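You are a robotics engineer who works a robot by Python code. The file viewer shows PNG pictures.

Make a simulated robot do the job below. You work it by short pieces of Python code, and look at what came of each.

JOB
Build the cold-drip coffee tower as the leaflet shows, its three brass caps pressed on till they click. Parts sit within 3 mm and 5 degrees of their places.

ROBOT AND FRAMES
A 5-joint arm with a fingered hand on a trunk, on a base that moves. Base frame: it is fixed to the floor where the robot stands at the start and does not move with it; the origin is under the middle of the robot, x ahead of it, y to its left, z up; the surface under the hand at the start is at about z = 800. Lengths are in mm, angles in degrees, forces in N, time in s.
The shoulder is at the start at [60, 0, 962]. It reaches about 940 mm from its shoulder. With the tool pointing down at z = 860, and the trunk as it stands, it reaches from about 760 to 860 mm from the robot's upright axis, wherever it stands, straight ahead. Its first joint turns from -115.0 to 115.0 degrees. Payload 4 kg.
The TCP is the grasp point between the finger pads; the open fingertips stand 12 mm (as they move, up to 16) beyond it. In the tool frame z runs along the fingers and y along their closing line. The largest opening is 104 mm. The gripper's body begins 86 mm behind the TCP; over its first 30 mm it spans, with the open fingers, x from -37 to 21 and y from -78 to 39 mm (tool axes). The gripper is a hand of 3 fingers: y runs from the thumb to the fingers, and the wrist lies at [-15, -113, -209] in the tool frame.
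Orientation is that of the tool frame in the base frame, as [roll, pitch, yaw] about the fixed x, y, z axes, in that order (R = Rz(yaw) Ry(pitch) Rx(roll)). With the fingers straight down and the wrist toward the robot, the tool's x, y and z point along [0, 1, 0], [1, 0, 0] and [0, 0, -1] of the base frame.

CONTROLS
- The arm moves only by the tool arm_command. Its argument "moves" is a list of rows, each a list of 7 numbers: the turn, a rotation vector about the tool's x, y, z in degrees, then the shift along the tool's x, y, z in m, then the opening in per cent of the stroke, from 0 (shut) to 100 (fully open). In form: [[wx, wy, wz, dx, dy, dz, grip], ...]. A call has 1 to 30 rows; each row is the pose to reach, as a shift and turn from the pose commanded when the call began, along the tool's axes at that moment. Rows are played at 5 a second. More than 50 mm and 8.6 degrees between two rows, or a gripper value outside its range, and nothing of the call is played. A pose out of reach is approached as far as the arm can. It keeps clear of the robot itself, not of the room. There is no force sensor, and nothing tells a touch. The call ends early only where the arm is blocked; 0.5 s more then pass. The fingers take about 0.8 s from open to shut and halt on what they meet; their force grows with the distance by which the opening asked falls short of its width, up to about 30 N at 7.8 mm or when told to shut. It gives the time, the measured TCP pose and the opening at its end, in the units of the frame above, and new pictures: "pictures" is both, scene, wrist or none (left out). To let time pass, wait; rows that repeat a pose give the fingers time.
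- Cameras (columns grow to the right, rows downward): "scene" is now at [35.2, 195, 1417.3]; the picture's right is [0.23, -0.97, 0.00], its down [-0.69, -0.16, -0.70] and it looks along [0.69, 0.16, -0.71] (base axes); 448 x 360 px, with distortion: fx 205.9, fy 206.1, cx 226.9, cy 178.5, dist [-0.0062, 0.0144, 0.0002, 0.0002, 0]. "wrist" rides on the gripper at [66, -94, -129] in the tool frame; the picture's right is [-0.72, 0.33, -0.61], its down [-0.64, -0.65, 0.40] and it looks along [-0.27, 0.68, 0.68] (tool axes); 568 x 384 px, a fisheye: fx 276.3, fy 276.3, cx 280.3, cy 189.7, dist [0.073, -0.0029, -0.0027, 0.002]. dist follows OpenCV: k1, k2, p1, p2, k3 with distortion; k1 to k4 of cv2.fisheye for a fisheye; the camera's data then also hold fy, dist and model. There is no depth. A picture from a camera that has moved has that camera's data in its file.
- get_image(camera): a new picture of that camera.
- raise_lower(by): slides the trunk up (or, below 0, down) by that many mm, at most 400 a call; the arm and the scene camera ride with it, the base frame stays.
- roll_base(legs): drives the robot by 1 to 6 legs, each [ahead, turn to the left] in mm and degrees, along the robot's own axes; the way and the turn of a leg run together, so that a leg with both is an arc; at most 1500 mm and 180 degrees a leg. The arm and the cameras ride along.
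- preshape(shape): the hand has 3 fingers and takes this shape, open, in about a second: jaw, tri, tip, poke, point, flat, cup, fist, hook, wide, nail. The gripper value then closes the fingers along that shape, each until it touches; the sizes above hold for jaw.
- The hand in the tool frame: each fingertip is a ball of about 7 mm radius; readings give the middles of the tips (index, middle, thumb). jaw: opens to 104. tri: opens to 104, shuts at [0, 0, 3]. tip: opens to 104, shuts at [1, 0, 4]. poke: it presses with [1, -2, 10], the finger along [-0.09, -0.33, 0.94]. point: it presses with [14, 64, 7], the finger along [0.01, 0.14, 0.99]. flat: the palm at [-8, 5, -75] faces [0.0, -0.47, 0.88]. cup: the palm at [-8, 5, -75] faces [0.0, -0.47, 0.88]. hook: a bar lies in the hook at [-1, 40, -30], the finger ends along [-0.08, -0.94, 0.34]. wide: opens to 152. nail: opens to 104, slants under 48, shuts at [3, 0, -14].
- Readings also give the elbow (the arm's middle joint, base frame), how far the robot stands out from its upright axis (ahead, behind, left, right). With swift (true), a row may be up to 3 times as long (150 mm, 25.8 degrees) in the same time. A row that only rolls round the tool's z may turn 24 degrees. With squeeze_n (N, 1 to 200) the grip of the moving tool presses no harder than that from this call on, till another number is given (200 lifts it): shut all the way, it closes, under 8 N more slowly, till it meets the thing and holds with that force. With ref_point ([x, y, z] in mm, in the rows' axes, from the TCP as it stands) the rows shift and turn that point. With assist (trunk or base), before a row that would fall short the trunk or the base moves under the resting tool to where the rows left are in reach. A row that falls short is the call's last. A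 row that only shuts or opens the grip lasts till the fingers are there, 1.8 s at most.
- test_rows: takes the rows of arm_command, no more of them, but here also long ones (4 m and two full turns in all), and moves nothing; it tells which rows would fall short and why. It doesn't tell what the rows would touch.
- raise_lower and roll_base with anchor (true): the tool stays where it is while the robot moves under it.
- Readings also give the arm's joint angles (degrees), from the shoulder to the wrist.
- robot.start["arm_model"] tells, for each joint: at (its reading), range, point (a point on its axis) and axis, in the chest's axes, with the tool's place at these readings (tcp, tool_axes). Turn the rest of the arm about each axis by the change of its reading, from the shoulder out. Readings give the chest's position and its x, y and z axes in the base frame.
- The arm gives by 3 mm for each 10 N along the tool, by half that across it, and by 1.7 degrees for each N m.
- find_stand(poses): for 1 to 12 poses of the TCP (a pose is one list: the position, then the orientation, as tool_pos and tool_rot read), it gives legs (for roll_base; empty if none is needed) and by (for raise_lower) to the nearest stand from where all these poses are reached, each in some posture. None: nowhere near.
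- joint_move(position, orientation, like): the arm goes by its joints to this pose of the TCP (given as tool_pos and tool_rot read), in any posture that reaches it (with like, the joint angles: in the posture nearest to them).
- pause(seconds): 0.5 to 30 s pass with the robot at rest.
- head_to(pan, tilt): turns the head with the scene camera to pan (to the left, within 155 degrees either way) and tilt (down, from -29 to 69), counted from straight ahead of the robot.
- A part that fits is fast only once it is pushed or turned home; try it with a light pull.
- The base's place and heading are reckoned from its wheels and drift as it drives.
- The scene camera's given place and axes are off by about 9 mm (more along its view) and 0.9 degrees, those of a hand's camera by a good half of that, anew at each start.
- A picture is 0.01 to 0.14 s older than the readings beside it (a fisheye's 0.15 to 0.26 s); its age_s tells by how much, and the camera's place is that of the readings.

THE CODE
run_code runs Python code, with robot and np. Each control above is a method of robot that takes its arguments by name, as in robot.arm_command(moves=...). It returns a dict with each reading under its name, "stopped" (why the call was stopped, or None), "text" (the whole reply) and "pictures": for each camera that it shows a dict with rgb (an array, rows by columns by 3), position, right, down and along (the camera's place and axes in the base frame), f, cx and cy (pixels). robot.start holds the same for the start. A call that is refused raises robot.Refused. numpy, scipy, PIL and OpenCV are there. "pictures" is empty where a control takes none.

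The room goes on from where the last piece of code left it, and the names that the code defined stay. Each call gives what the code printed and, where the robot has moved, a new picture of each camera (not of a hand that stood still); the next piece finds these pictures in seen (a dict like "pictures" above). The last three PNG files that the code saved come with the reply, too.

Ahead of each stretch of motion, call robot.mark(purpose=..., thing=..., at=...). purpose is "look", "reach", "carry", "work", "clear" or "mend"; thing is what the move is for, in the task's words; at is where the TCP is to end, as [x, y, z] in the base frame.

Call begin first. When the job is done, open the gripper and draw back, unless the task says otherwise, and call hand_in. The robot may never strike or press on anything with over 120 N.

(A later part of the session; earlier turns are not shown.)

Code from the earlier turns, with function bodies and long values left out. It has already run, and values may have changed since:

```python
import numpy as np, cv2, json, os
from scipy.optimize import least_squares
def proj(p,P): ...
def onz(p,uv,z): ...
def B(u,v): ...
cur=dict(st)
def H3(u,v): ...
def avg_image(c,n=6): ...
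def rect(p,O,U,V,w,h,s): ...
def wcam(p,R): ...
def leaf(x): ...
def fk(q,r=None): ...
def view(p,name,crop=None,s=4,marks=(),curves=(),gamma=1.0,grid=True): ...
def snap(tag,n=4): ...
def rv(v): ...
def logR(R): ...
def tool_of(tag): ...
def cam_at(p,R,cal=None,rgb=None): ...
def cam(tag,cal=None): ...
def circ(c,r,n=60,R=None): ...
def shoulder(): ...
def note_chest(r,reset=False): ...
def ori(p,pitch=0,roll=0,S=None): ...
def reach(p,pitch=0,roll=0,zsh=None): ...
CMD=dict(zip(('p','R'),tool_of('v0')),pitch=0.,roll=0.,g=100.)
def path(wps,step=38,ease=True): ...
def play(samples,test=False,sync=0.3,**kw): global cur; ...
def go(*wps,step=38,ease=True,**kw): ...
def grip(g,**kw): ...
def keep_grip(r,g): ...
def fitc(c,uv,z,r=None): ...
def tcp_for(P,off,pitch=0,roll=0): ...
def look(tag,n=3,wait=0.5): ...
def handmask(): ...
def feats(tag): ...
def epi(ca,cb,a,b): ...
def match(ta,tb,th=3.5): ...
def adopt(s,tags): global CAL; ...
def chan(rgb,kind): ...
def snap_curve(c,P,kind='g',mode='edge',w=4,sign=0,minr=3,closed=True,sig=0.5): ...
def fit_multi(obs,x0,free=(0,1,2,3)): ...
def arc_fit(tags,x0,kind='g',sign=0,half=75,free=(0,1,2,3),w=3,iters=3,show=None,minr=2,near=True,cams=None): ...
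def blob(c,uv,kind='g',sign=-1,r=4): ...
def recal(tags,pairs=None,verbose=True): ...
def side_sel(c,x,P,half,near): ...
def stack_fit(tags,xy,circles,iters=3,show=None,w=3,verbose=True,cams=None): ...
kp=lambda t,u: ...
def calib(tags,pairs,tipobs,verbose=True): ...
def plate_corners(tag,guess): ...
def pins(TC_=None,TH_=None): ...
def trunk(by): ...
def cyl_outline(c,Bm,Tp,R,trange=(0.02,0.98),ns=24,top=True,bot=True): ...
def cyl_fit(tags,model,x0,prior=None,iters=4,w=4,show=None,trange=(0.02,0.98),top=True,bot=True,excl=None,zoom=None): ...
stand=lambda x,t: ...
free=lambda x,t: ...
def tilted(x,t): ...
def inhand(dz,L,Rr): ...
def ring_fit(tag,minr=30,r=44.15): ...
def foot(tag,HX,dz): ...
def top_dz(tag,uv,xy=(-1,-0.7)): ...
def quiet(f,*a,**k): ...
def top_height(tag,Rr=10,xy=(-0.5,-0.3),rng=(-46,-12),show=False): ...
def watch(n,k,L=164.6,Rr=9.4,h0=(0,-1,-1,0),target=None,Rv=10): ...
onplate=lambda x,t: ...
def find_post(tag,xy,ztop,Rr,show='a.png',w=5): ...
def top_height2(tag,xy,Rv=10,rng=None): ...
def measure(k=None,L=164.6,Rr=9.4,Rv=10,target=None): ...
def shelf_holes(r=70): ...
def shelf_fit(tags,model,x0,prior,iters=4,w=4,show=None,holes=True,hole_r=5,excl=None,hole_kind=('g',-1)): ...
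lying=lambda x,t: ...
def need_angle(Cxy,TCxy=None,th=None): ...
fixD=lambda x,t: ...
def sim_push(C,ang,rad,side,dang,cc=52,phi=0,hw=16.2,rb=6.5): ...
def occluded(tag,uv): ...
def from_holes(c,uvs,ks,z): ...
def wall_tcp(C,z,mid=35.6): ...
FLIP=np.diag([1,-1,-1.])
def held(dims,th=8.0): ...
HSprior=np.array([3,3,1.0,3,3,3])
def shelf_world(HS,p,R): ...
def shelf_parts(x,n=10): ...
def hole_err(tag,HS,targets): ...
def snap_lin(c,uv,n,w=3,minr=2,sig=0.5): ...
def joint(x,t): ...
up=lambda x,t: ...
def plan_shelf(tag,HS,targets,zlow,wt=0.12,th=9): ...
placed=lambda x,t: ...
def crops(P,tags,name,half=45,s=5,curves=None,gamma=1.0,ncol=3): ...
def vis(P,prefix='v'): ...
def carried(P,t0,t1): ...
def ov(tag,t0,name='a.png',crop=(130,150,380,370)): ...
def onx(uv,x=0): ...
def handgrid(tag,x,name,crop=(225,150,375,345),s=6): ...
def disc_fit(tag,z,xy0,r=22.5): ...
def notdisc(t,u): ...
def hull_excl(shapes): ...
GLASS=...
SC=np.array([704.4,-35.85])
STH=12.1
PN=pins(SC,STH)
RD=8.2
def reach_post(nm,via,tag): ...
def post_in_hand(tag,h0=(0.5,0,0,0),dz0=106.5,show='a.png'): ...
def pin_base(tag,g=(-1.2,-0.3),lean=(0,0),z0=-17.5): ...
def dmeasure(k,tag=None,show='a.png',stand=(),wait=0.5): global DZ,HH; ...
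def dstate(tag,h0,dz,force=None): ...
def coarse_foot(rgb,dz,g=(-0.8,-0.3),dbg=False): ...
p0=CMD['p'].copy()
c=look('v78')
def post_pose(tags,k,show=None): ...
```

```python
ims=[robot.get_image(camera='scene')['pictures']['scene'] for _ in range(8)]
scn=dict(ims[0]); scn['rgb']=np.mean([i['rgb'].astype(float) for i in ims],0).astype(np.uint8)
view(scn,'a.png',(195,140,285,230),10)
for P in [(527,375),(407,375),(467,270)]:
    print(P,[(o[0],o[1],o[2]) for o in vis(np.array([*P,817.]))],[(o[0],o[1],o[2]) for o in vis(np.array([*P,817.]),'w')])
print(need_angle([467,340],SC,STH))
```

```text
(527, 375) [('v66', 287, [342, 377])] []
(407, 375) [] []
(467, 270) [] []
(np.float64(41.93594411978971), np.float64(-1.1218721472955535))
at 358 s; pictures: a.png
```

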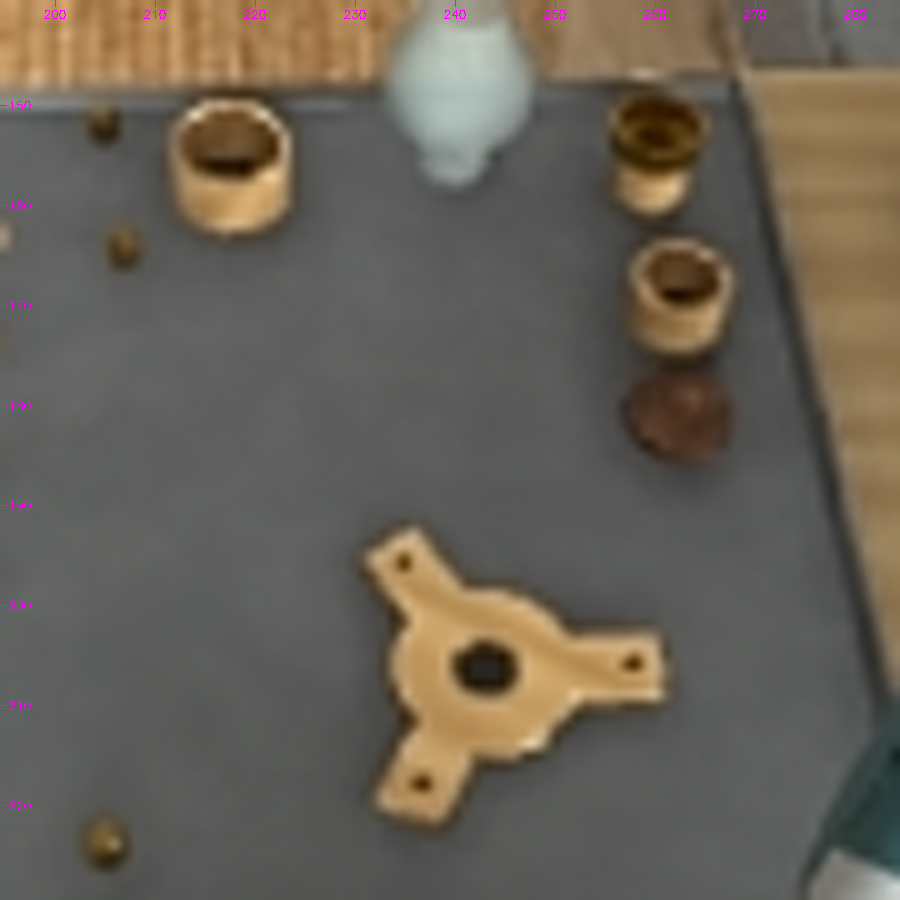

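```python
hs=onz(scn,np.array([[234.8,195.6],[236.5,217.7],[257.8,205.7]]),817.6); print(hs, hs.mean(0), np.linalg.norm(hs[:,:2]-hs[:,:2].mean(0),axis=1), np.degrees(np.arctan2(*(hs[:,:2]-hs[:,:2].mean(0)).T[::-1])))
c=cam('v66'); u=blob(c,np.array([337,377.]),'g',-1,r=7); h66=onz(c,[u],817.6)[0]; print(u,h66)
print('holder',onz(scn,[[217.5,154]],848.4))
print('bore',np.linalg.norm(np.diff(onz(scn,[[239.7,206.2],[246.2,206.2]],817.6),axis=0))/2,'ring',np.linalg.norm(np.diff(onz(scn,[[233.4,206.2],[243,206.2]],817.6),axis=0)))
view(c,'a.png',(300,340,380,384),10)
```

```text
[[517.37 408.64 817.6 ]
 [401.64 406.33 817.6 ]
 [460.15 305.86 817.6 ]] [459.72 373.61 817.6 ] [67.46 66.67 67.75] [ 31.28 150.61 -89.63]
[336.84 378.23] [521.38 379.98 817.6 ]
holder [[764.26 491.27 848.4 ]]
bore 14.847336196302443 ring 43.85608316861657
at 358 s; pictures: a.png
```

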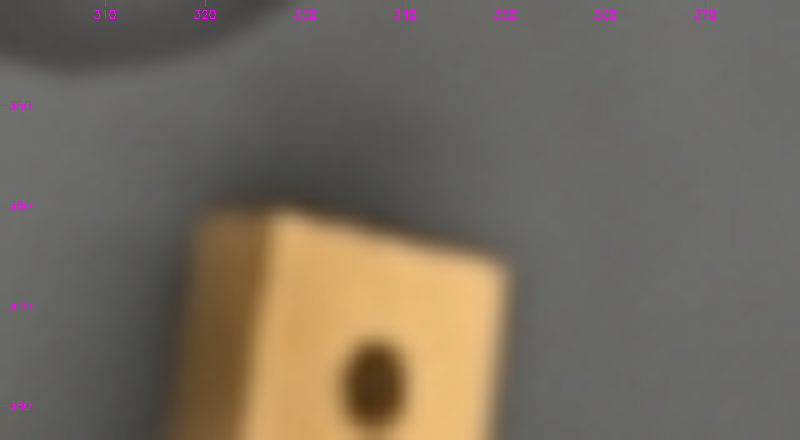

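```python
LC=np.array([461.2,344.2]); LA=30.75; LDIMS=np.array([16.0,83.7,45.0,15.3])
S_=sim_push(LC,LA,72,-1,13,cc=43); print(S_[0],S_[-1],need_angle(S_[-1][2:4],SC,STH))
THB=np.array([0,-28.3,3.2])
u=np.array([np.cos(np.radians(LA)),np.sin(np.radians(LA))]); n=np.array([u[1],-u[0]])
ps=tcp_for([*(S_[0][:2]+6*n),815.5],THB,2); print(ps)
robot.mark(purpose='reach',thing='light shelf',at=ps.tolist())
go(dict(p=[640,110,1170],g=34),dict(p=[575,300,1010],g=39,pitch=1),dict(p=ps+[0,-3,90],pitch=2),dict(p=ps+[0,0,45],pitch=2),sync=0.15)
c=look('v79')
flat=lambda x,t:(np.r_[x[:2],817.6],rv([0,0,x[2]]),np.r_[x[3:7]],9,70.1)
x=shelf_fit(['v79'],flat,[*LC,LA,*LDIMS],np.array([5,5,2,0.5,0.5,2,1.5]),show='a.png',w=5); print(shelf_fit.sd)
```

```text
[534.68 361.5  461.2  344.2   30.75] [526.44 383.31 457.7  348.81  43.82] (np.float64(43.18283369404503), np.float64(0.12501742695976775))
[565.92 356.71 819.69]
at [566.3 356.7 862.4] err [ 0.38 -0.01 -2.29] rot err [ 0.   -0.1  -0.13] gap 39.0 stop None t 361.3 chest z 1192.7
shelf [461.5  344.3   30.83  16.05  83.81  43.9   15.3 ] rms 0.45 n 43 holes 1
[0.23 0.33 0.33 0.09 0.16 0.3  1.5 ]
at 362 s; pictures: scene, wrist, a.png
```

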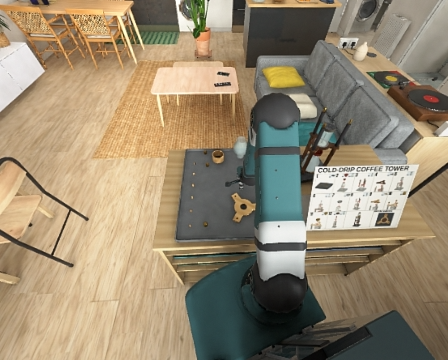

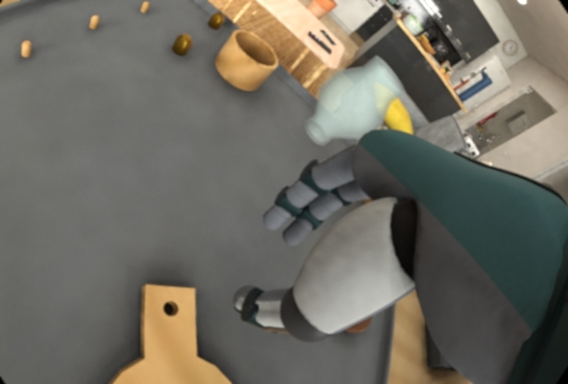

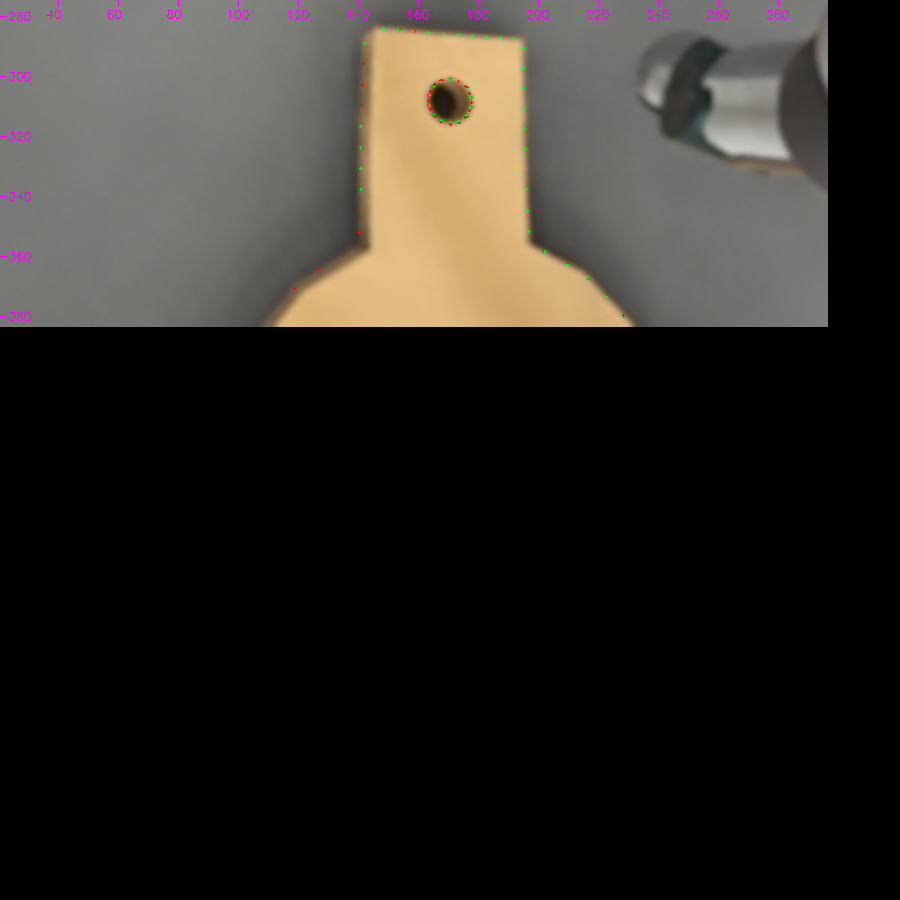

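```python
LC=x[:2].copy(); LA=x[2]; LDIMS=np.array([16.0,83.7,43.8,15.3])
p79,_=tool_of('v79'); e=p79-CMD['p']; print(e)
S_=sim_push(LC,LA,72,-1,11.3,cc=43)
ez=np.array([0,0,0.6*e[2]])
ps=tcp_for([*(S_[0][:2]+5*n),815.7],THB,2)-ez
go(ps,step=20,sync=0)
robot.mark(purpose='work',thing='light shelf',at=(tcp_for([*S_[-1][:2],815.7],THB,2)).tolist())
go(*[tcp_for([*S_[i][:2],815.7],THB,2)-ez for i in (0,len(S_)//2,-1)],step=4,ease=False,sync=0)
c=look('v80')
x=shelf_fit(['v80'],flat,[*S_[-1][2:5],*LDIMS],np.array([5,5,4,0.1,0.1,0.3,0.1]),show='a.png',w=7); print(shelf_fit.sd,need_angle(x[:2],SC,STH))
```

```text
[-0.08 -0.86 -1.1 ]
at [566.3 356.4 820.3] err [ 0.62 -1.43 -0.25] rot err [ 0.1  -0.1  -0.26] gap 39.2 stop None t 363.3 chest z 1192.8
at [556.  382.5 820.4] err [-0.07 -0.3  -0.15] rot err [ 0.   -0.    0.04] gap 40.3 stop None t 365.2 chest z 1192.7
shelf [459.64 348.11  42.58  15.99  83.72  43.8   15.3 ] rms 0.6 n 22 holes 1
[0.28 0.29 0.32 0.1  0.1  0.3  0.1 ] (np.float64(43.08062314285273), np.float64(0.022779431958851393))
at 366 s; pictures: scene, wrist, a.png
```

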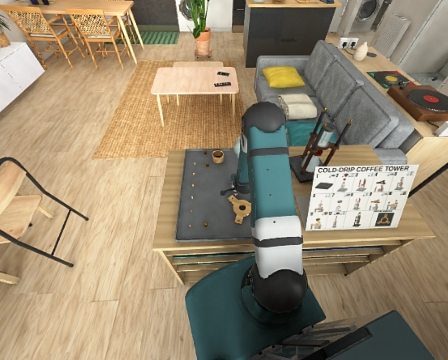

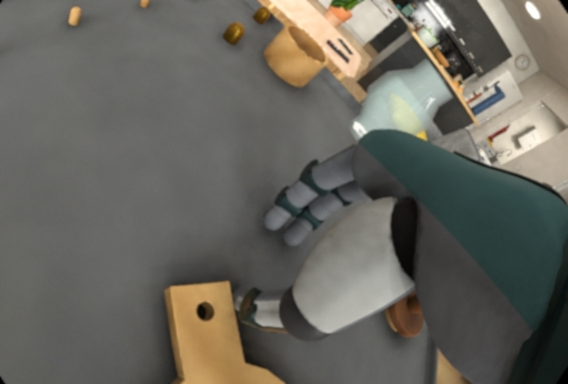

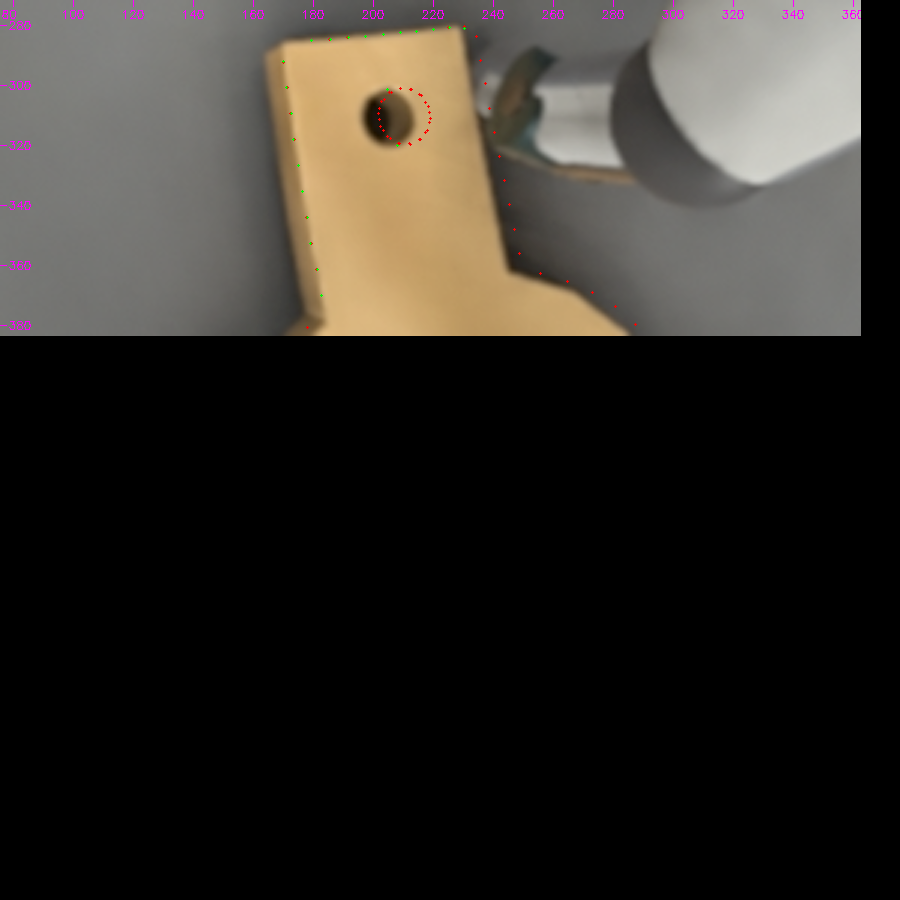

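```python
c=cam('v80'); P=onz(c,np.array([[205.3,311],[170.3,285.8],[229.8,280],[184,378.5],[245.3,362]]),817.6)[:,:2]
d=(P[1]+P[2])/2-(P[3]+P[4])/2; a=np.degrees(np.arctan2(d[1],d[0])); C0=P[0]-70.1*d/np.linalg.norm(d); print(a,C0)
x=shelf_fit(['v80'],flat,[*C0,a,*LDIMS],np.array([3,3,2,0.1,0.1,0.3,0.1]),show='a.png',w=2,holes=False); print(shelf_fit.sd,need_angle(x[:2],SC,STH))
```

```text
41.959227931904174 [457.23 350.74]
shelf [457.6  350.41  42.45  16.    83.7   43.79  15.3 ] rms 0.36 n 43 holes 0
[0.17 0.2  0.22 0.06 0.08 0.18 0.1 ] (np.float64(43.412682984824016), np.float64(0.3548392739301359))
at 366 s; pictures: a.png
```

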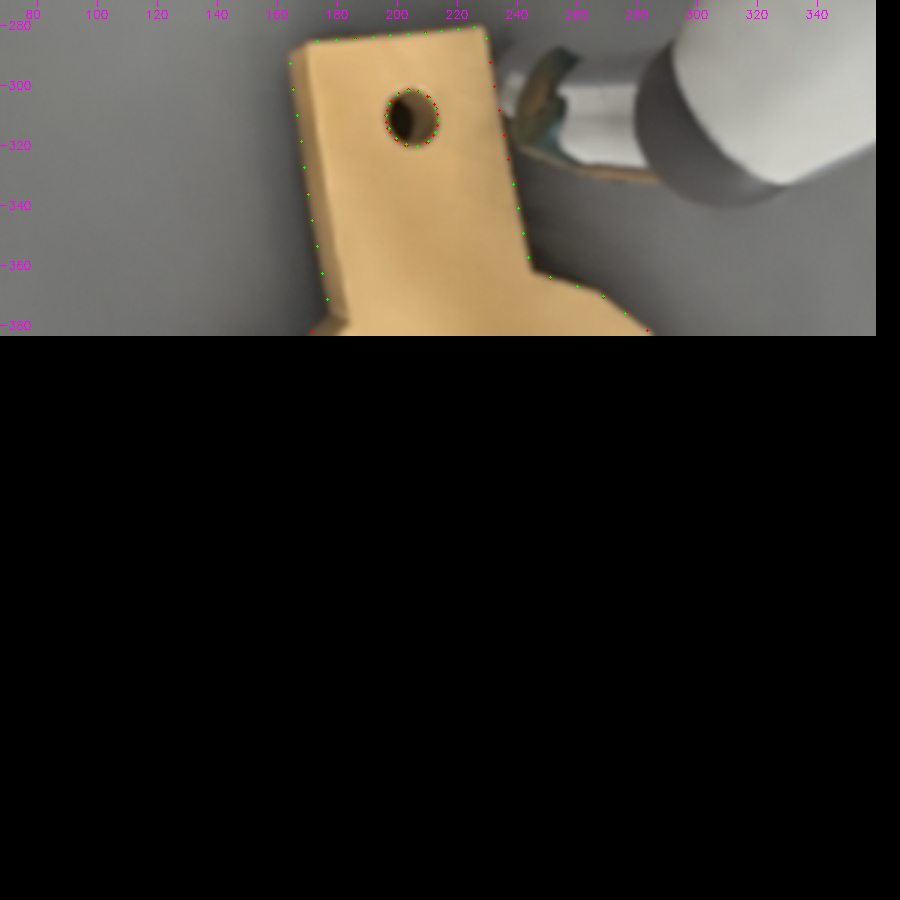

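```python
LC=x[:2].copy(); LA=x[2]; nn=np.array([-np.sin(np.radians(LA)),np.cos(np.radians(LA)),0])
p0=CMD['p'].copy()
go(p0+1.7*nn,ease=False,sync=0)
LC=LC+0.45*nn[:2]; LA+=0.95
SOFF=np.array([-1.2,-29.7,2.5])
pg=tcp_for([*LC,817.6],SOFF,2); print(pg)
robot.mark(purpose='reach',thing='light shelf',at=pg.tolist())
go(p0-1.0*nn+[0,0,16],pg*0.4+p0*0.6+[0,0,28],pg+[0,0,22],step=22,sync=0.15)
c=look('v81')
x=shelf_fit(['v81'],flat,[*LC,LA,*LDIMS],np.array([3,3,2,0.1,0.1,0.3,1]),show='a.png',w=3,holes=False); print(shelf_fit.sd,need_angle(x[:2],SC,STH))
```

```text
at [555.4 383.4 820.4] err [ 0.47 -0.65 -0.15] rot err [ 0.1   0.01 -0.11] gap 39.3 stop None t 366.2 chest z 1192.7
[486.88 352.07 821.13]
at [486.5 351.9 843.5] err [-0.38 -0.17  0.37] rot err [-0.2   0.3   0.25] gap 39.3 stop None t 367.9 chest z 1192.7
shelf [457.66 350.    42.67  16.09  83.77  43.8   16.29] rms 0.5 n 98 holes 0
[0.06 0.07 0.07 0.06 0.08 0.08 0.1 ] (np.float64(43.35318608829668), np.float64(0.29531566275805465))
at 368 s; pictures: scene, wrist, a.png
```

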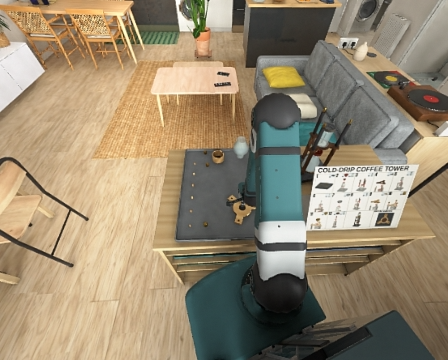

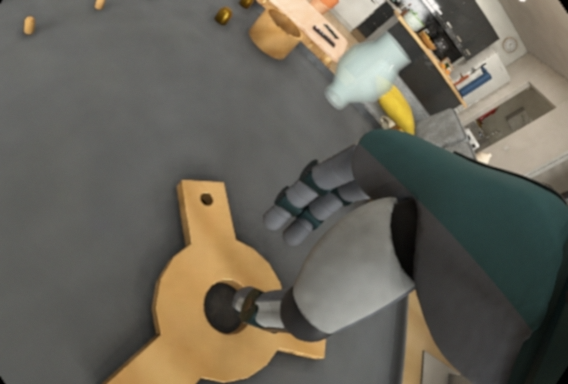

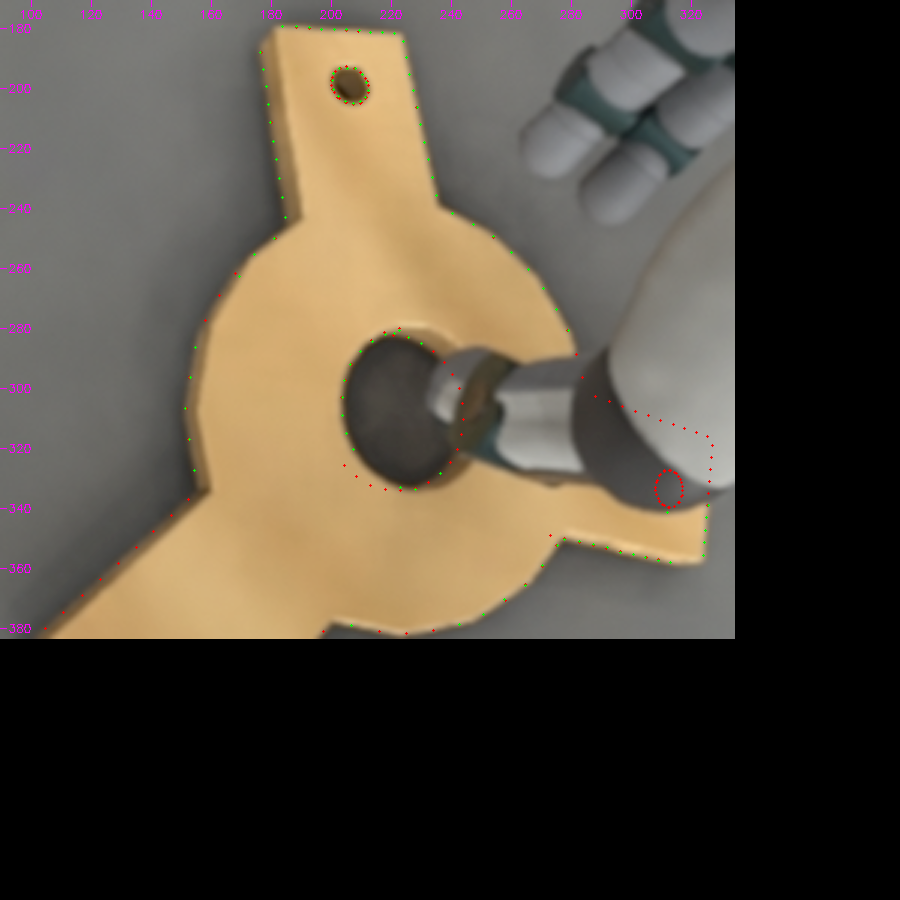

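```python
LC=x[:2].copy(); LA=x[2]; LDIMS=np.array([16.05,83.75,43.8,16.2])
SOFF=np.array([-1.2,-30.2,2.5])
p81,_=tool_of('v81'); e=p81-CMD['p']; print(e)
pg=tcp_for([*LC,817.6],SOFF,2); pg[2]=817.2; pg[:2]-=0.5*e[:2]
go(pg+[0,0,6],step=10,ease=False,sync=0)
go(pg,step=3,ease=False,sync=0)
r=grip(18,squeeze_n=15)
c=look('v82')
x=shelf_fit(['v82'],flat,[*LC,LA,*LDIMS],np.array([6,6,2,0.1,0.1,0.1,0.1]),show='a.png',w=7,holes=False); print(need_angle(x[:2],SC,STH),cur['fingertips'],cur['tool_pos'])
```

```text
[-0.16 -0.83  1.22]
at [488.1 352.9 823.3] err [0.26 1.21 0.1 ] rot err [-0.2   0.3   0.21] gap 39.3 stop None t 369.5 chest z 1192.7
at [488.  351.7 820.4] err [0.16 0.01 3.2 ] rot err [-0.1   0.2   0.11] gap 40.1 stop None t 370.4 chest z 1192.8
gap 22.9 tips [[5.6, 13.9, 2.8], [-10.5, 14.8, 3.1], [-0.1, -20.6, 2.9]] pos [486.7, 351.5, 820.0] [178.3, 0.1, 90.4] None
shelf [454.75 350.4   42.87  16.1   83.8   43.74  16.26] rms 0.52 n 104 holes 0
(np.float64(43.414214546207), np.float64(0.3570663400395185)) [[6.3, 15.1, 4.5], [-10.5, 14.8, 3.1], [-0.1, -20.6, 2.9]] [486.8, 351.5, 820.1]
at 372 s; pictures: scene, wrist, a.png
```

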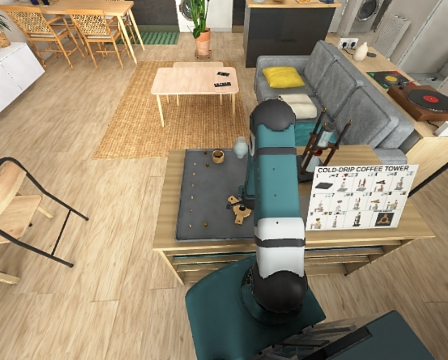

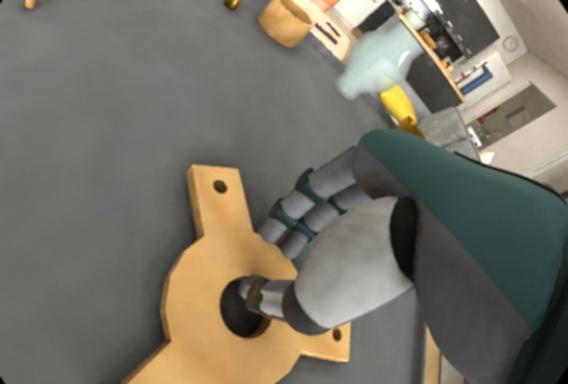

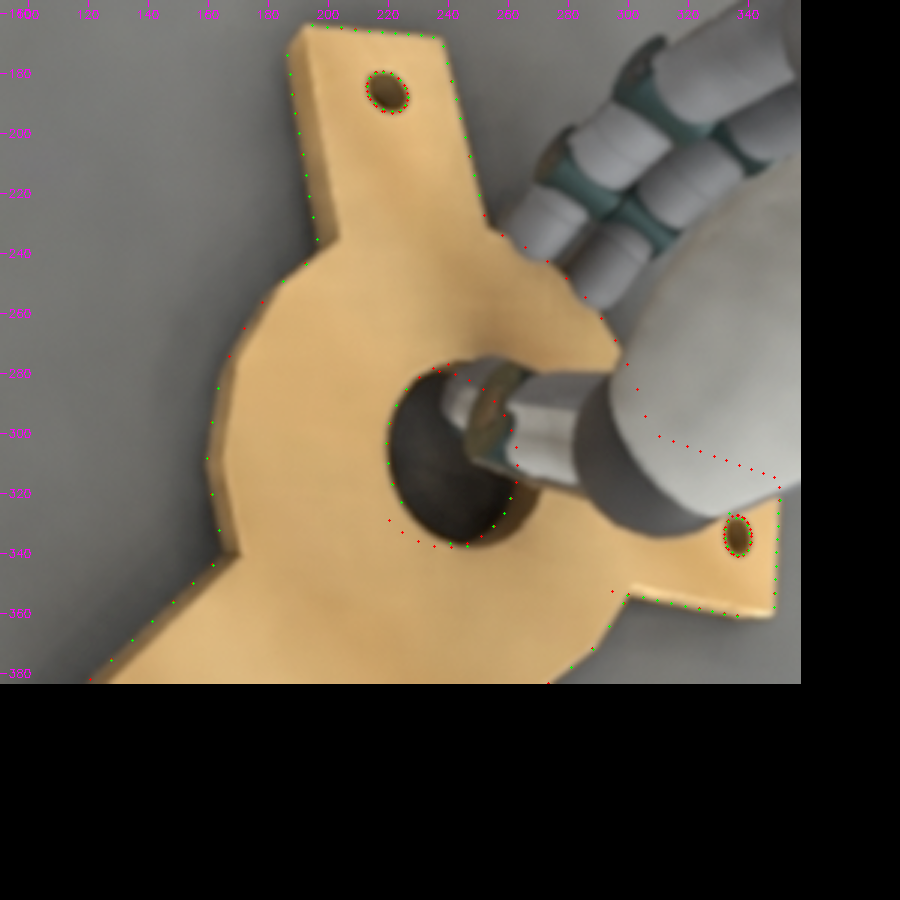

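```python
robot.mark(purpose='carry',thing='light shelf',at=[731,-52,1135])
p0=CMD['p'].copy()
go(p0+[0,0,40],step=10,sync=0.15)
c=look('v83')
p82,R82=tool_of('v82'); C=(np.r_[x[:2],817.6]-p82)@R82
Rrel=R82.T@rv([0,0,x[2]])@FLIP.T; 
yaw=np.degrees(np.arctan2(Rrel[1,0],Rrel[0,0])); t_=logR(Rrel@rv([0,0,-yaw])); HS0=np.r_[C,t_[:2],yaw]; print(HS0)
HS=shelf_fit(['v83'],held(LDIMS,9),HS0,HSprior,show='a.png',w=6,holes=True); print(shelf_fit.sd,cur['fingertips'])
Cw,Rw=shelf_world(HS,*tool_of('v83')); print(Cw,Rw[:,2],np.degrees(np.arctan2(Rw[1,0],Rw[0,0])))
```

```text
at [487.8 350.8 857.2] err [-0.04 -0.89  0.  ] rot err [-0.2  -0.1   0.21] gap 21.2 stop None t 374.1 chest z 1192.0
[ -0.82 -32.03   2.2    1.81   0.09  47.44]
shelf [ -1.28 -31.97   3.     0.6    0.16  47.  ] rms 0.56 n 109 holes 2
[0.08 0.1  0.19 0.28 0.09 0.07] [[6.4, 16.6, 4.0], [-11.1, 15.4, 3.7], [0.0, -19.7, 3.1]]
[455.85 348.89 853.02] [-0.03  0.    1.  ] 43.444702647970935
at 375 s; pictures: scene, wrist, a.png
```

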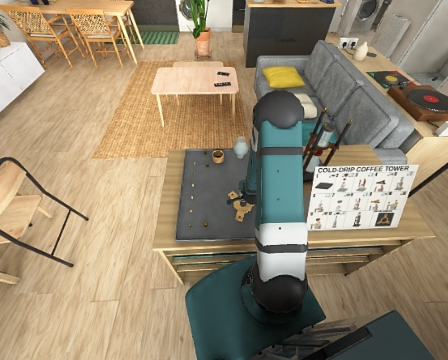

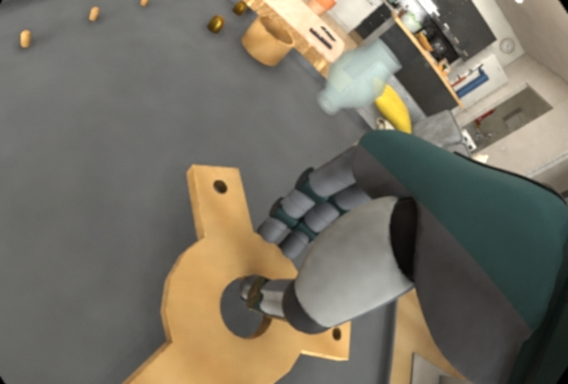

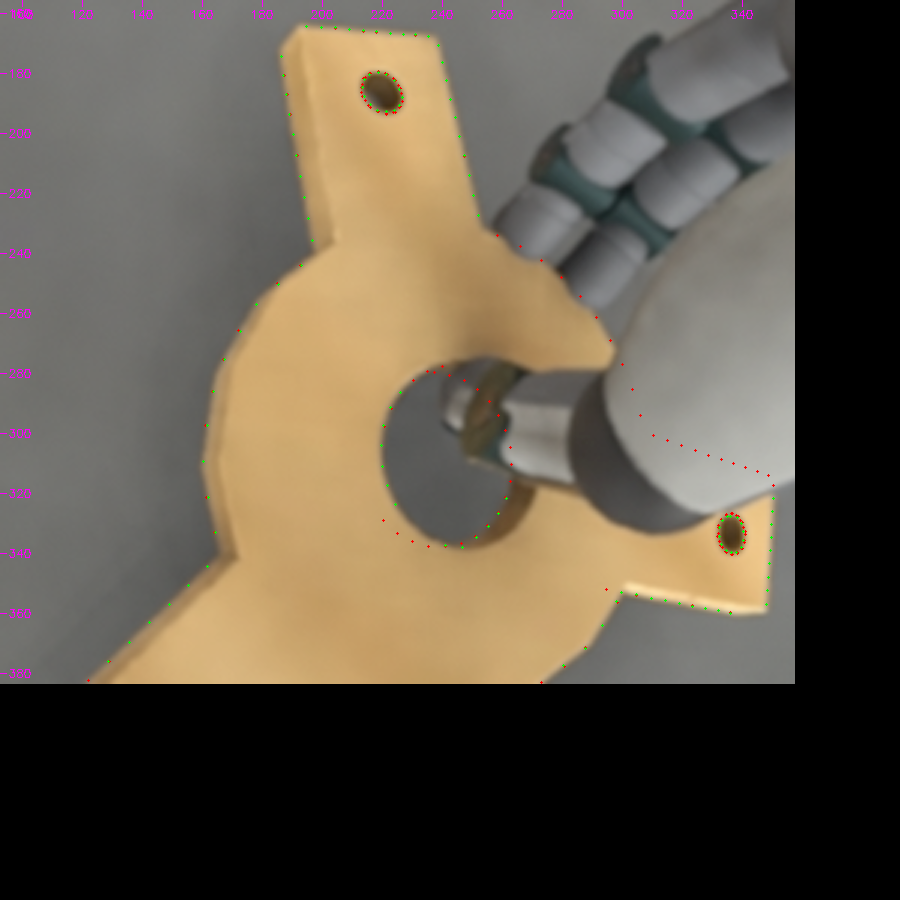

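```python
TG=np.array([PN[0]+[-0.3,0],PN[1],PN[2]])
def plan_shelf2(tag,HS,targets,zlow,x0=None,wt=0.25,th=9,use_off=True):
    p,R=tool_of(tag); dp=(p-CMD['p'])*use_off; dR=R@CMD['R'].T if use_off else np.eye(3)
    def holes(x):
        C,Rw=shelf_world(HS,x[:3]+dp,dR@ori(x[:3],x[3],x[4])); Hh=C+shelf_holes(70.1)@Rw.T-th*Rw[:,2]
        return Hh[[int(np.argmin(np.linalg.norm(Hh[:,:2]-q,axis=1))) for q in targets]]
    def f(x):
        Hh=holes(x); return np.r_[(Hh[:,:2]-targets).ravel(),wt*(Hh[:,2]-Hh[:,2].mean()),Hh[:,2].min()-zlow]
    s=least_squares(f,np.r_[CMD['p'],CMD['pitch'],CMD['roll']] if x0 is None else x0); Hh=holes(s.x)
    print('plan',s.x,'left',(np.array(targets)-Hh[:,:2]).round(1).tolist(),'z',Hh[:,2],'reach',reach(s.x[:3],s.x[3],s.x[4])); return dict(p=s.x[:3],pitch=s.x[3],roll=s.x[4])
w=plan_shelf2('v83',HS,TG,1151,x0=[732,-52,1163,1,0],use_off=False)
go(dict(p=[520,345,930]),dict(p=[630,280,1090]),dict(p=[705,90,1195],pitch=w['pitch'],roll=w['roll']),dict(w,p=w['p']+[-2,12,22]),w,sync=0.15,step=34)
c=look('v84')
HS=shelf_fit(['v84'],held(LDIMS,9),HS,HSprior,show='a.png',w=4,holes=False); print(cur['fingertips'])
hole_err('v84',HS,TG)
```

```text
plan [ 732.4   -50.97 1163.34    0.6    -0.28] left [[-0.3, 0.1], [0.3, -0.1], [0.0, 0.0]] z [1151.   1151.01 1151.02] reach 682.701099412069
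at [ 732.1  -52.5 1163. ] err [-0.3  -1.53 -0.34] rot err [ 0.01 -0.12 -0.11] gap 20.6 stop None t 379.5 chest z 1192.0
shelf [ -0.99 -31.8    3.26   0.75   0.41  47.31] rms 0.58 n 107 holes 0
[[5.6, 15.3, 3.3], [-11.1, 14.7, 2.8], [-0.4, -21.5, 2.7]]
need per hole [[0.3, 2.3], [0.6, 1.4], [1.1, 1.7]] mean [0.68 1.78] yaw need 0.34 hole z [1150.79 1150.68 1150.32]
at 380 s; pictures: scene, wrist, a.png
```

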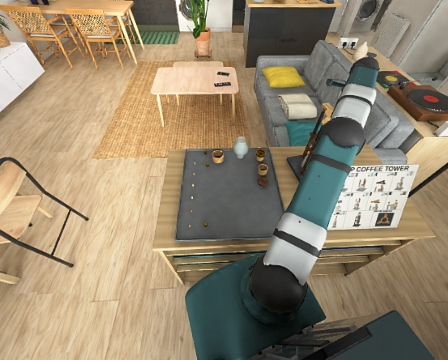

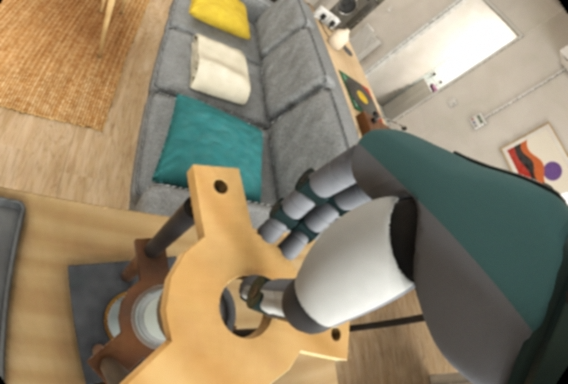

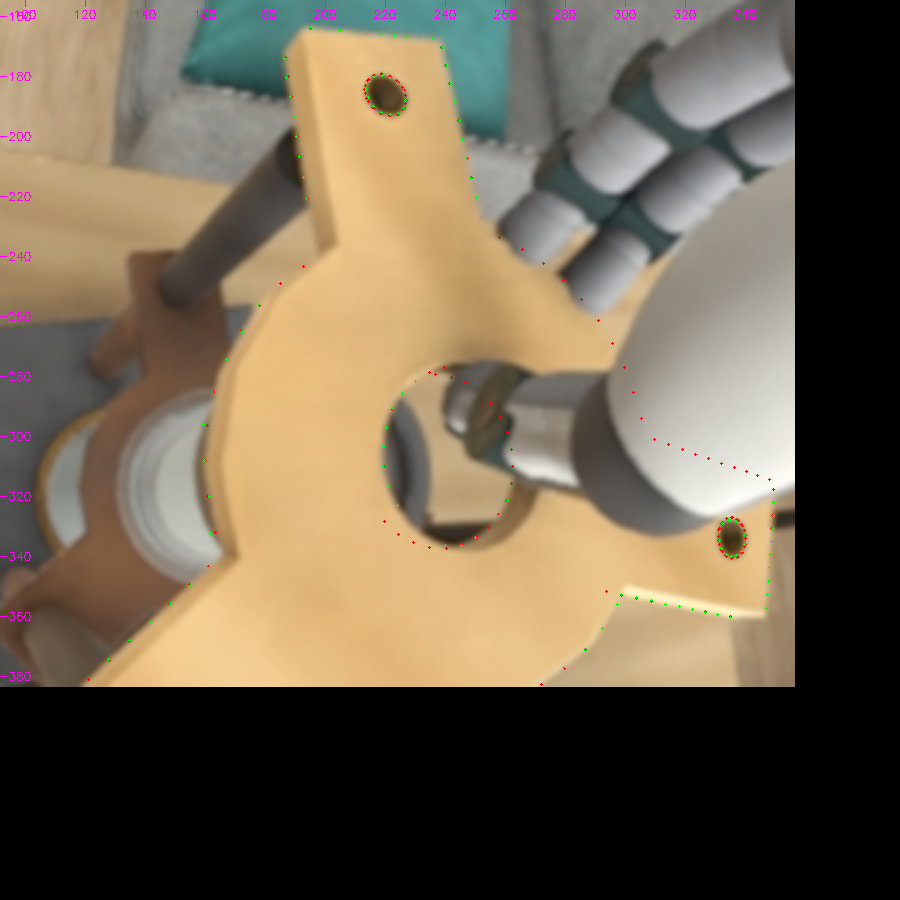

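```python
def frame_off(tag):
    Cw,Rw=shelf_world(HS,*tool_of(tag)); arms=[]
    for a in (0,120,240):
        Q=rv([0,0,a]); arms.append(np.array([Cw+Rw@Q@np.array([x,y,z]) for x in (0,84) for y in (-16.3,16.3) for z in (0,-9)]))
    sh=arms+[np.vstack([circ(Cw,44.5,R=Rw),circ(Cw-9*Rw[:,2],44.5,R=Rw)])]
    y=quiet(cyl_fit,[tag],lambda y,t:(np.r_[y[:2],998],np.r_[y[:2],1123],RD),PN[0],prior=np.array([3,3]),w=3,top=False,excl=hull_excl(sh))
    x=quiet(shelf_fit,[tag],placed,[*SC,997.6,STH,0,0],np.array([2,2,0.01,0.15,0.01,0.01]),holes=False,excl=hull_excl(sh+GLASS+[np.vstack([circ([*q,997],9),circ([*q,1145],9)]) for q in PN]),w=3)
    print('post offset',(y-PN[0]).round(2),'shelf offset',(x[:2]-SC).round(2),shelf_fit.sd[:2].round(2)); return 0.5*(y-PN[0]+x[:2]-SC)
fo=frame_off('v84')
w=plan_shelf2('v84',HS,TG+fo,1146.5)
go(w,step=2.5,ease=False,sync=0)
c=look('v85'); HS=shelf_fit(['v85'],held(LDIMS,9),HS,HSprior*0.3,w=3,holes=False); fo=frame_off('v85'); E,Hh,yw=hole_err('v85',HS,TG+fo)
```

```text
post offset [-0.12 -1.09] shelf offset [ 0.05 -0.66] [0.18 0.12]
plan [ 733.11  -50.1  1160.24    0.61   -0.57] left [[-0.3, 0.1], [0.3, -0.1], [0.0, 0.0]] z [1146.59 1146.57 1146.5 ] reach 682.0723196506864
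at [ 732.6  -50.5 1160.7] err [-0.51 -0.4   0.46] rot err [-0.   -0.1   0.06] gap 20.1 stop None t 380.9 chest z 1192.0
shelf [ -0.97 -32.13   4.2   -0.25   0.64  47.08] rms 0.75 n 108 holes 0
post offset [-0.76  0.02] shelf offset [-0.34  0.53] [0.18 0.12]
need per hole [[-1.1, -0.3], [-0.3, 0.1], [-1.2, 0.1]] mean [-0.87 -0.01] yaw need -0.3 hole z [1148.96 1146.82 1147.71]
at 381 s; pictures: scene, wrist
```

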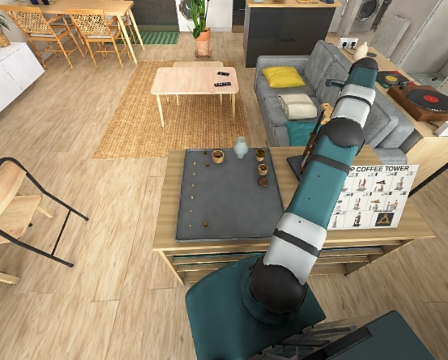

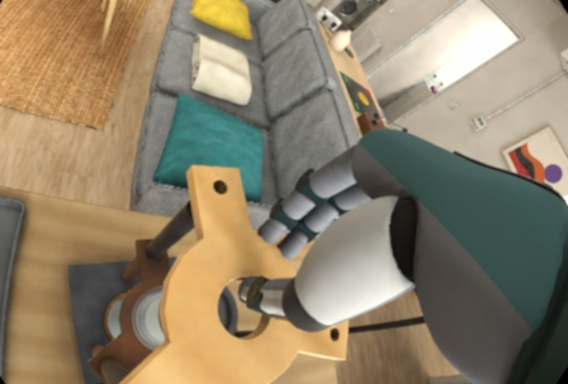

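```python
p0=CMD['p'].copy()
go(p0+[-0.6,0,-2],p0+[-0.6,0,-13],step=2.2,ease=False,sync=0)
c=look('v86'); HS=shelf_fit(['v86'],held(LDIMS,9),HS,HSprior,w=4,holes=False,show='a.png'); fo=frame_off('v86'); E,Hh,yw=hole_err('v86',HS,TG+fo)
```

```text
at [ 732.8  -50.  1146.8] err [ 0.29  0.1  -0.44] rot err [-0.   -0.1   0.08] gap 16.6 stop None t 383.1 chest z 1192.0
shelf [ -0.86 -31.73   4.28   0.82   0.36  48.37] rms 0.95 n 67 holes 0
post offset [-0.32 -0.39] shelf offset [-0.17 -0.05] [0.17 0.12]
need per hole [[-0.7, 0.1], [-0.9, -2.2], [1.0, -1.6]] mean [-0.19 -1.25] yaw need 1.03 hole z [1134.21 1134.54 1134.16]
at 384 s; pictures: scene, wrist, a.png
```

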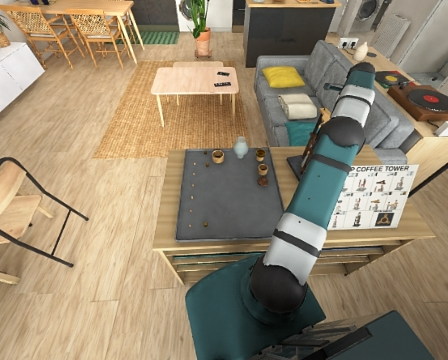

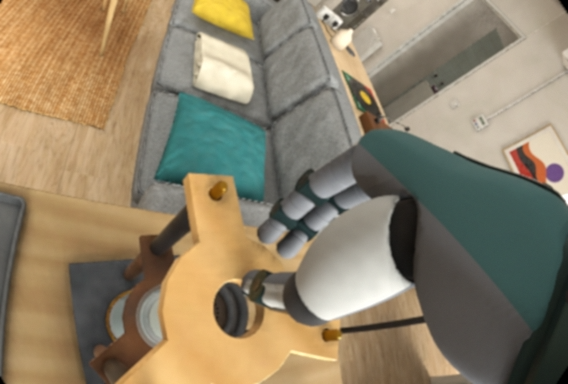

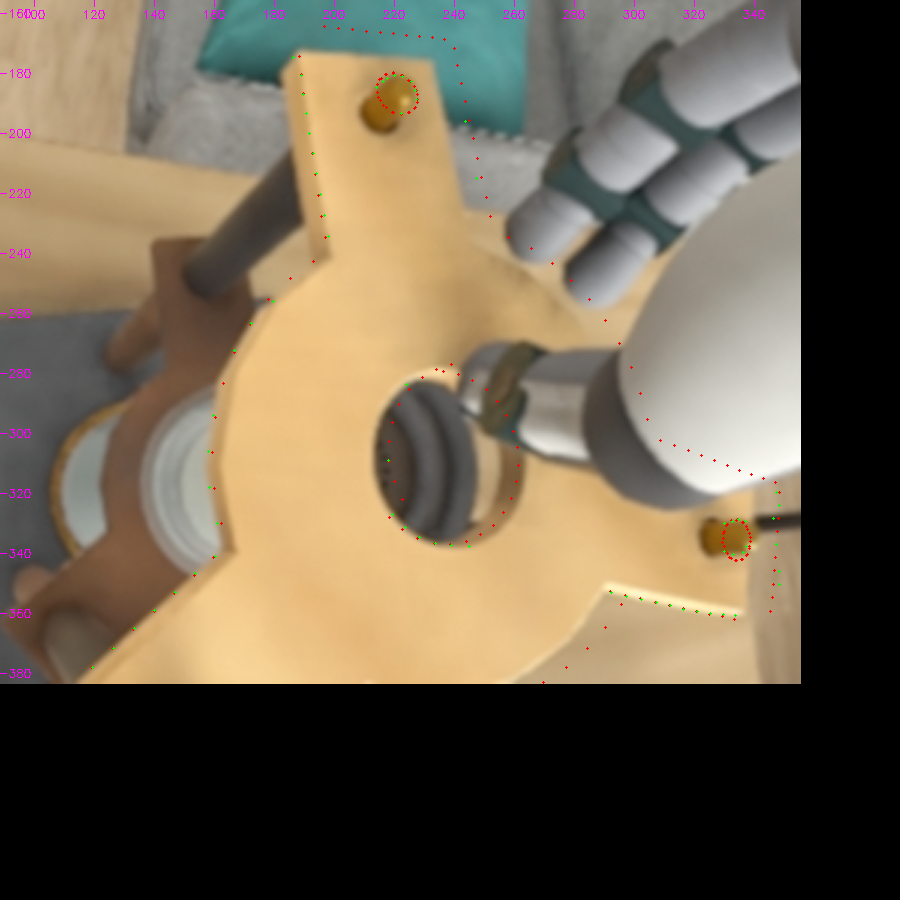

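```python
placedL=lambda x,t:(x[:3],rv([x[4],x[5],0])@rv([0,0,x[3]]),LDIMS,9,70.1)
x=shelf_fit(['v86'],placedL,[*SC,1132,STH,0,0],np.array([3,3,5,2,3,3]),holes=False,w=4,show='a.png'); print(shelf_fit.sd)
```

```text
shelf [ 704.03  -36.08 1133.19   12.08   -0.01    0.1 ] rms 0.64 n 112 holes 0
[0.1  0.09 0.21 0.07 0.22 0.26]
at 384 s; pictures: a.png
```

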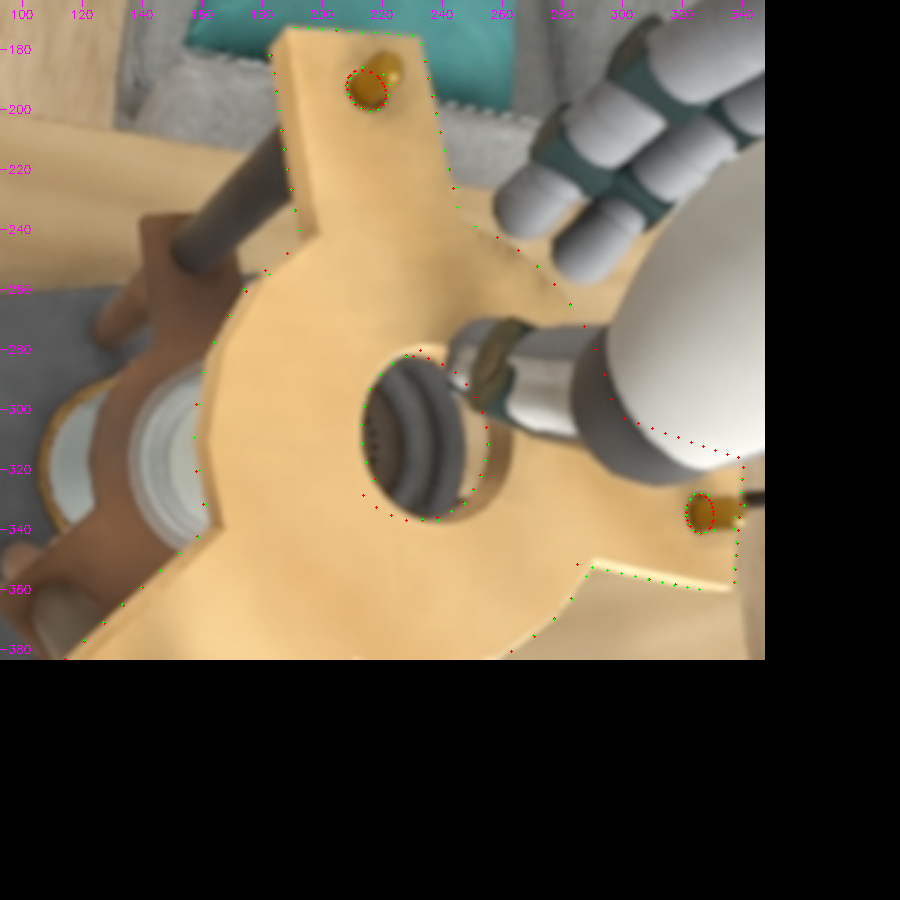

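```python
for P in [(380,523),(738,523),(825,539)]:
    print(P,[(o[0],o[1]) for o in vis(np.array([*P,817.]))])
crops([733,525,816.],['v53','v54','v77','v44','v79','v80'],'a.png',half=28,s=10,gamma=0.7)
crops([824,537,816.],['v53','v54','v59','v60','v44','v43'],'b.png',half=28,s=10,gamma=0.7)
```

```text
(380, 523) [('v37', 357), ('v38', 282), ('v39', 282)]
(738, 523) [('v0', 496), ('v1', 339), ('v17', 425), ('v22', 356), ('v42', 310), ('v43', 222), ('v44', 205), ('v45', 221), ('v46', 205), ('v47', 213), ('v53', 274), ('v54', 228), ('v55', 299), ('v77', 262), ('v79', 326), ('v80', 310), ('v81', 384), ('v83', 389)]
(825, 539) [('v0', 534), ('v1', 393), ('v2', 365), ('v2b', 365), ('v10', 404), ('v12', 391), ('v17', 477), ('v31', 424), ('v42', 385), ('v43', 298), ('v44', 279), ('v45', 284), ('v46', 274), ('v47', 279), ('v53', 302), ('v54', 261), ('v55', 325), ('v59', 271), ('v60', 243), ('v61', 275), ('v67', 446), ('v77', 298), ('v79', 402), ('v80', 391), ('v83', 470)]
at 384 s; pictures: a.png, b.png
```

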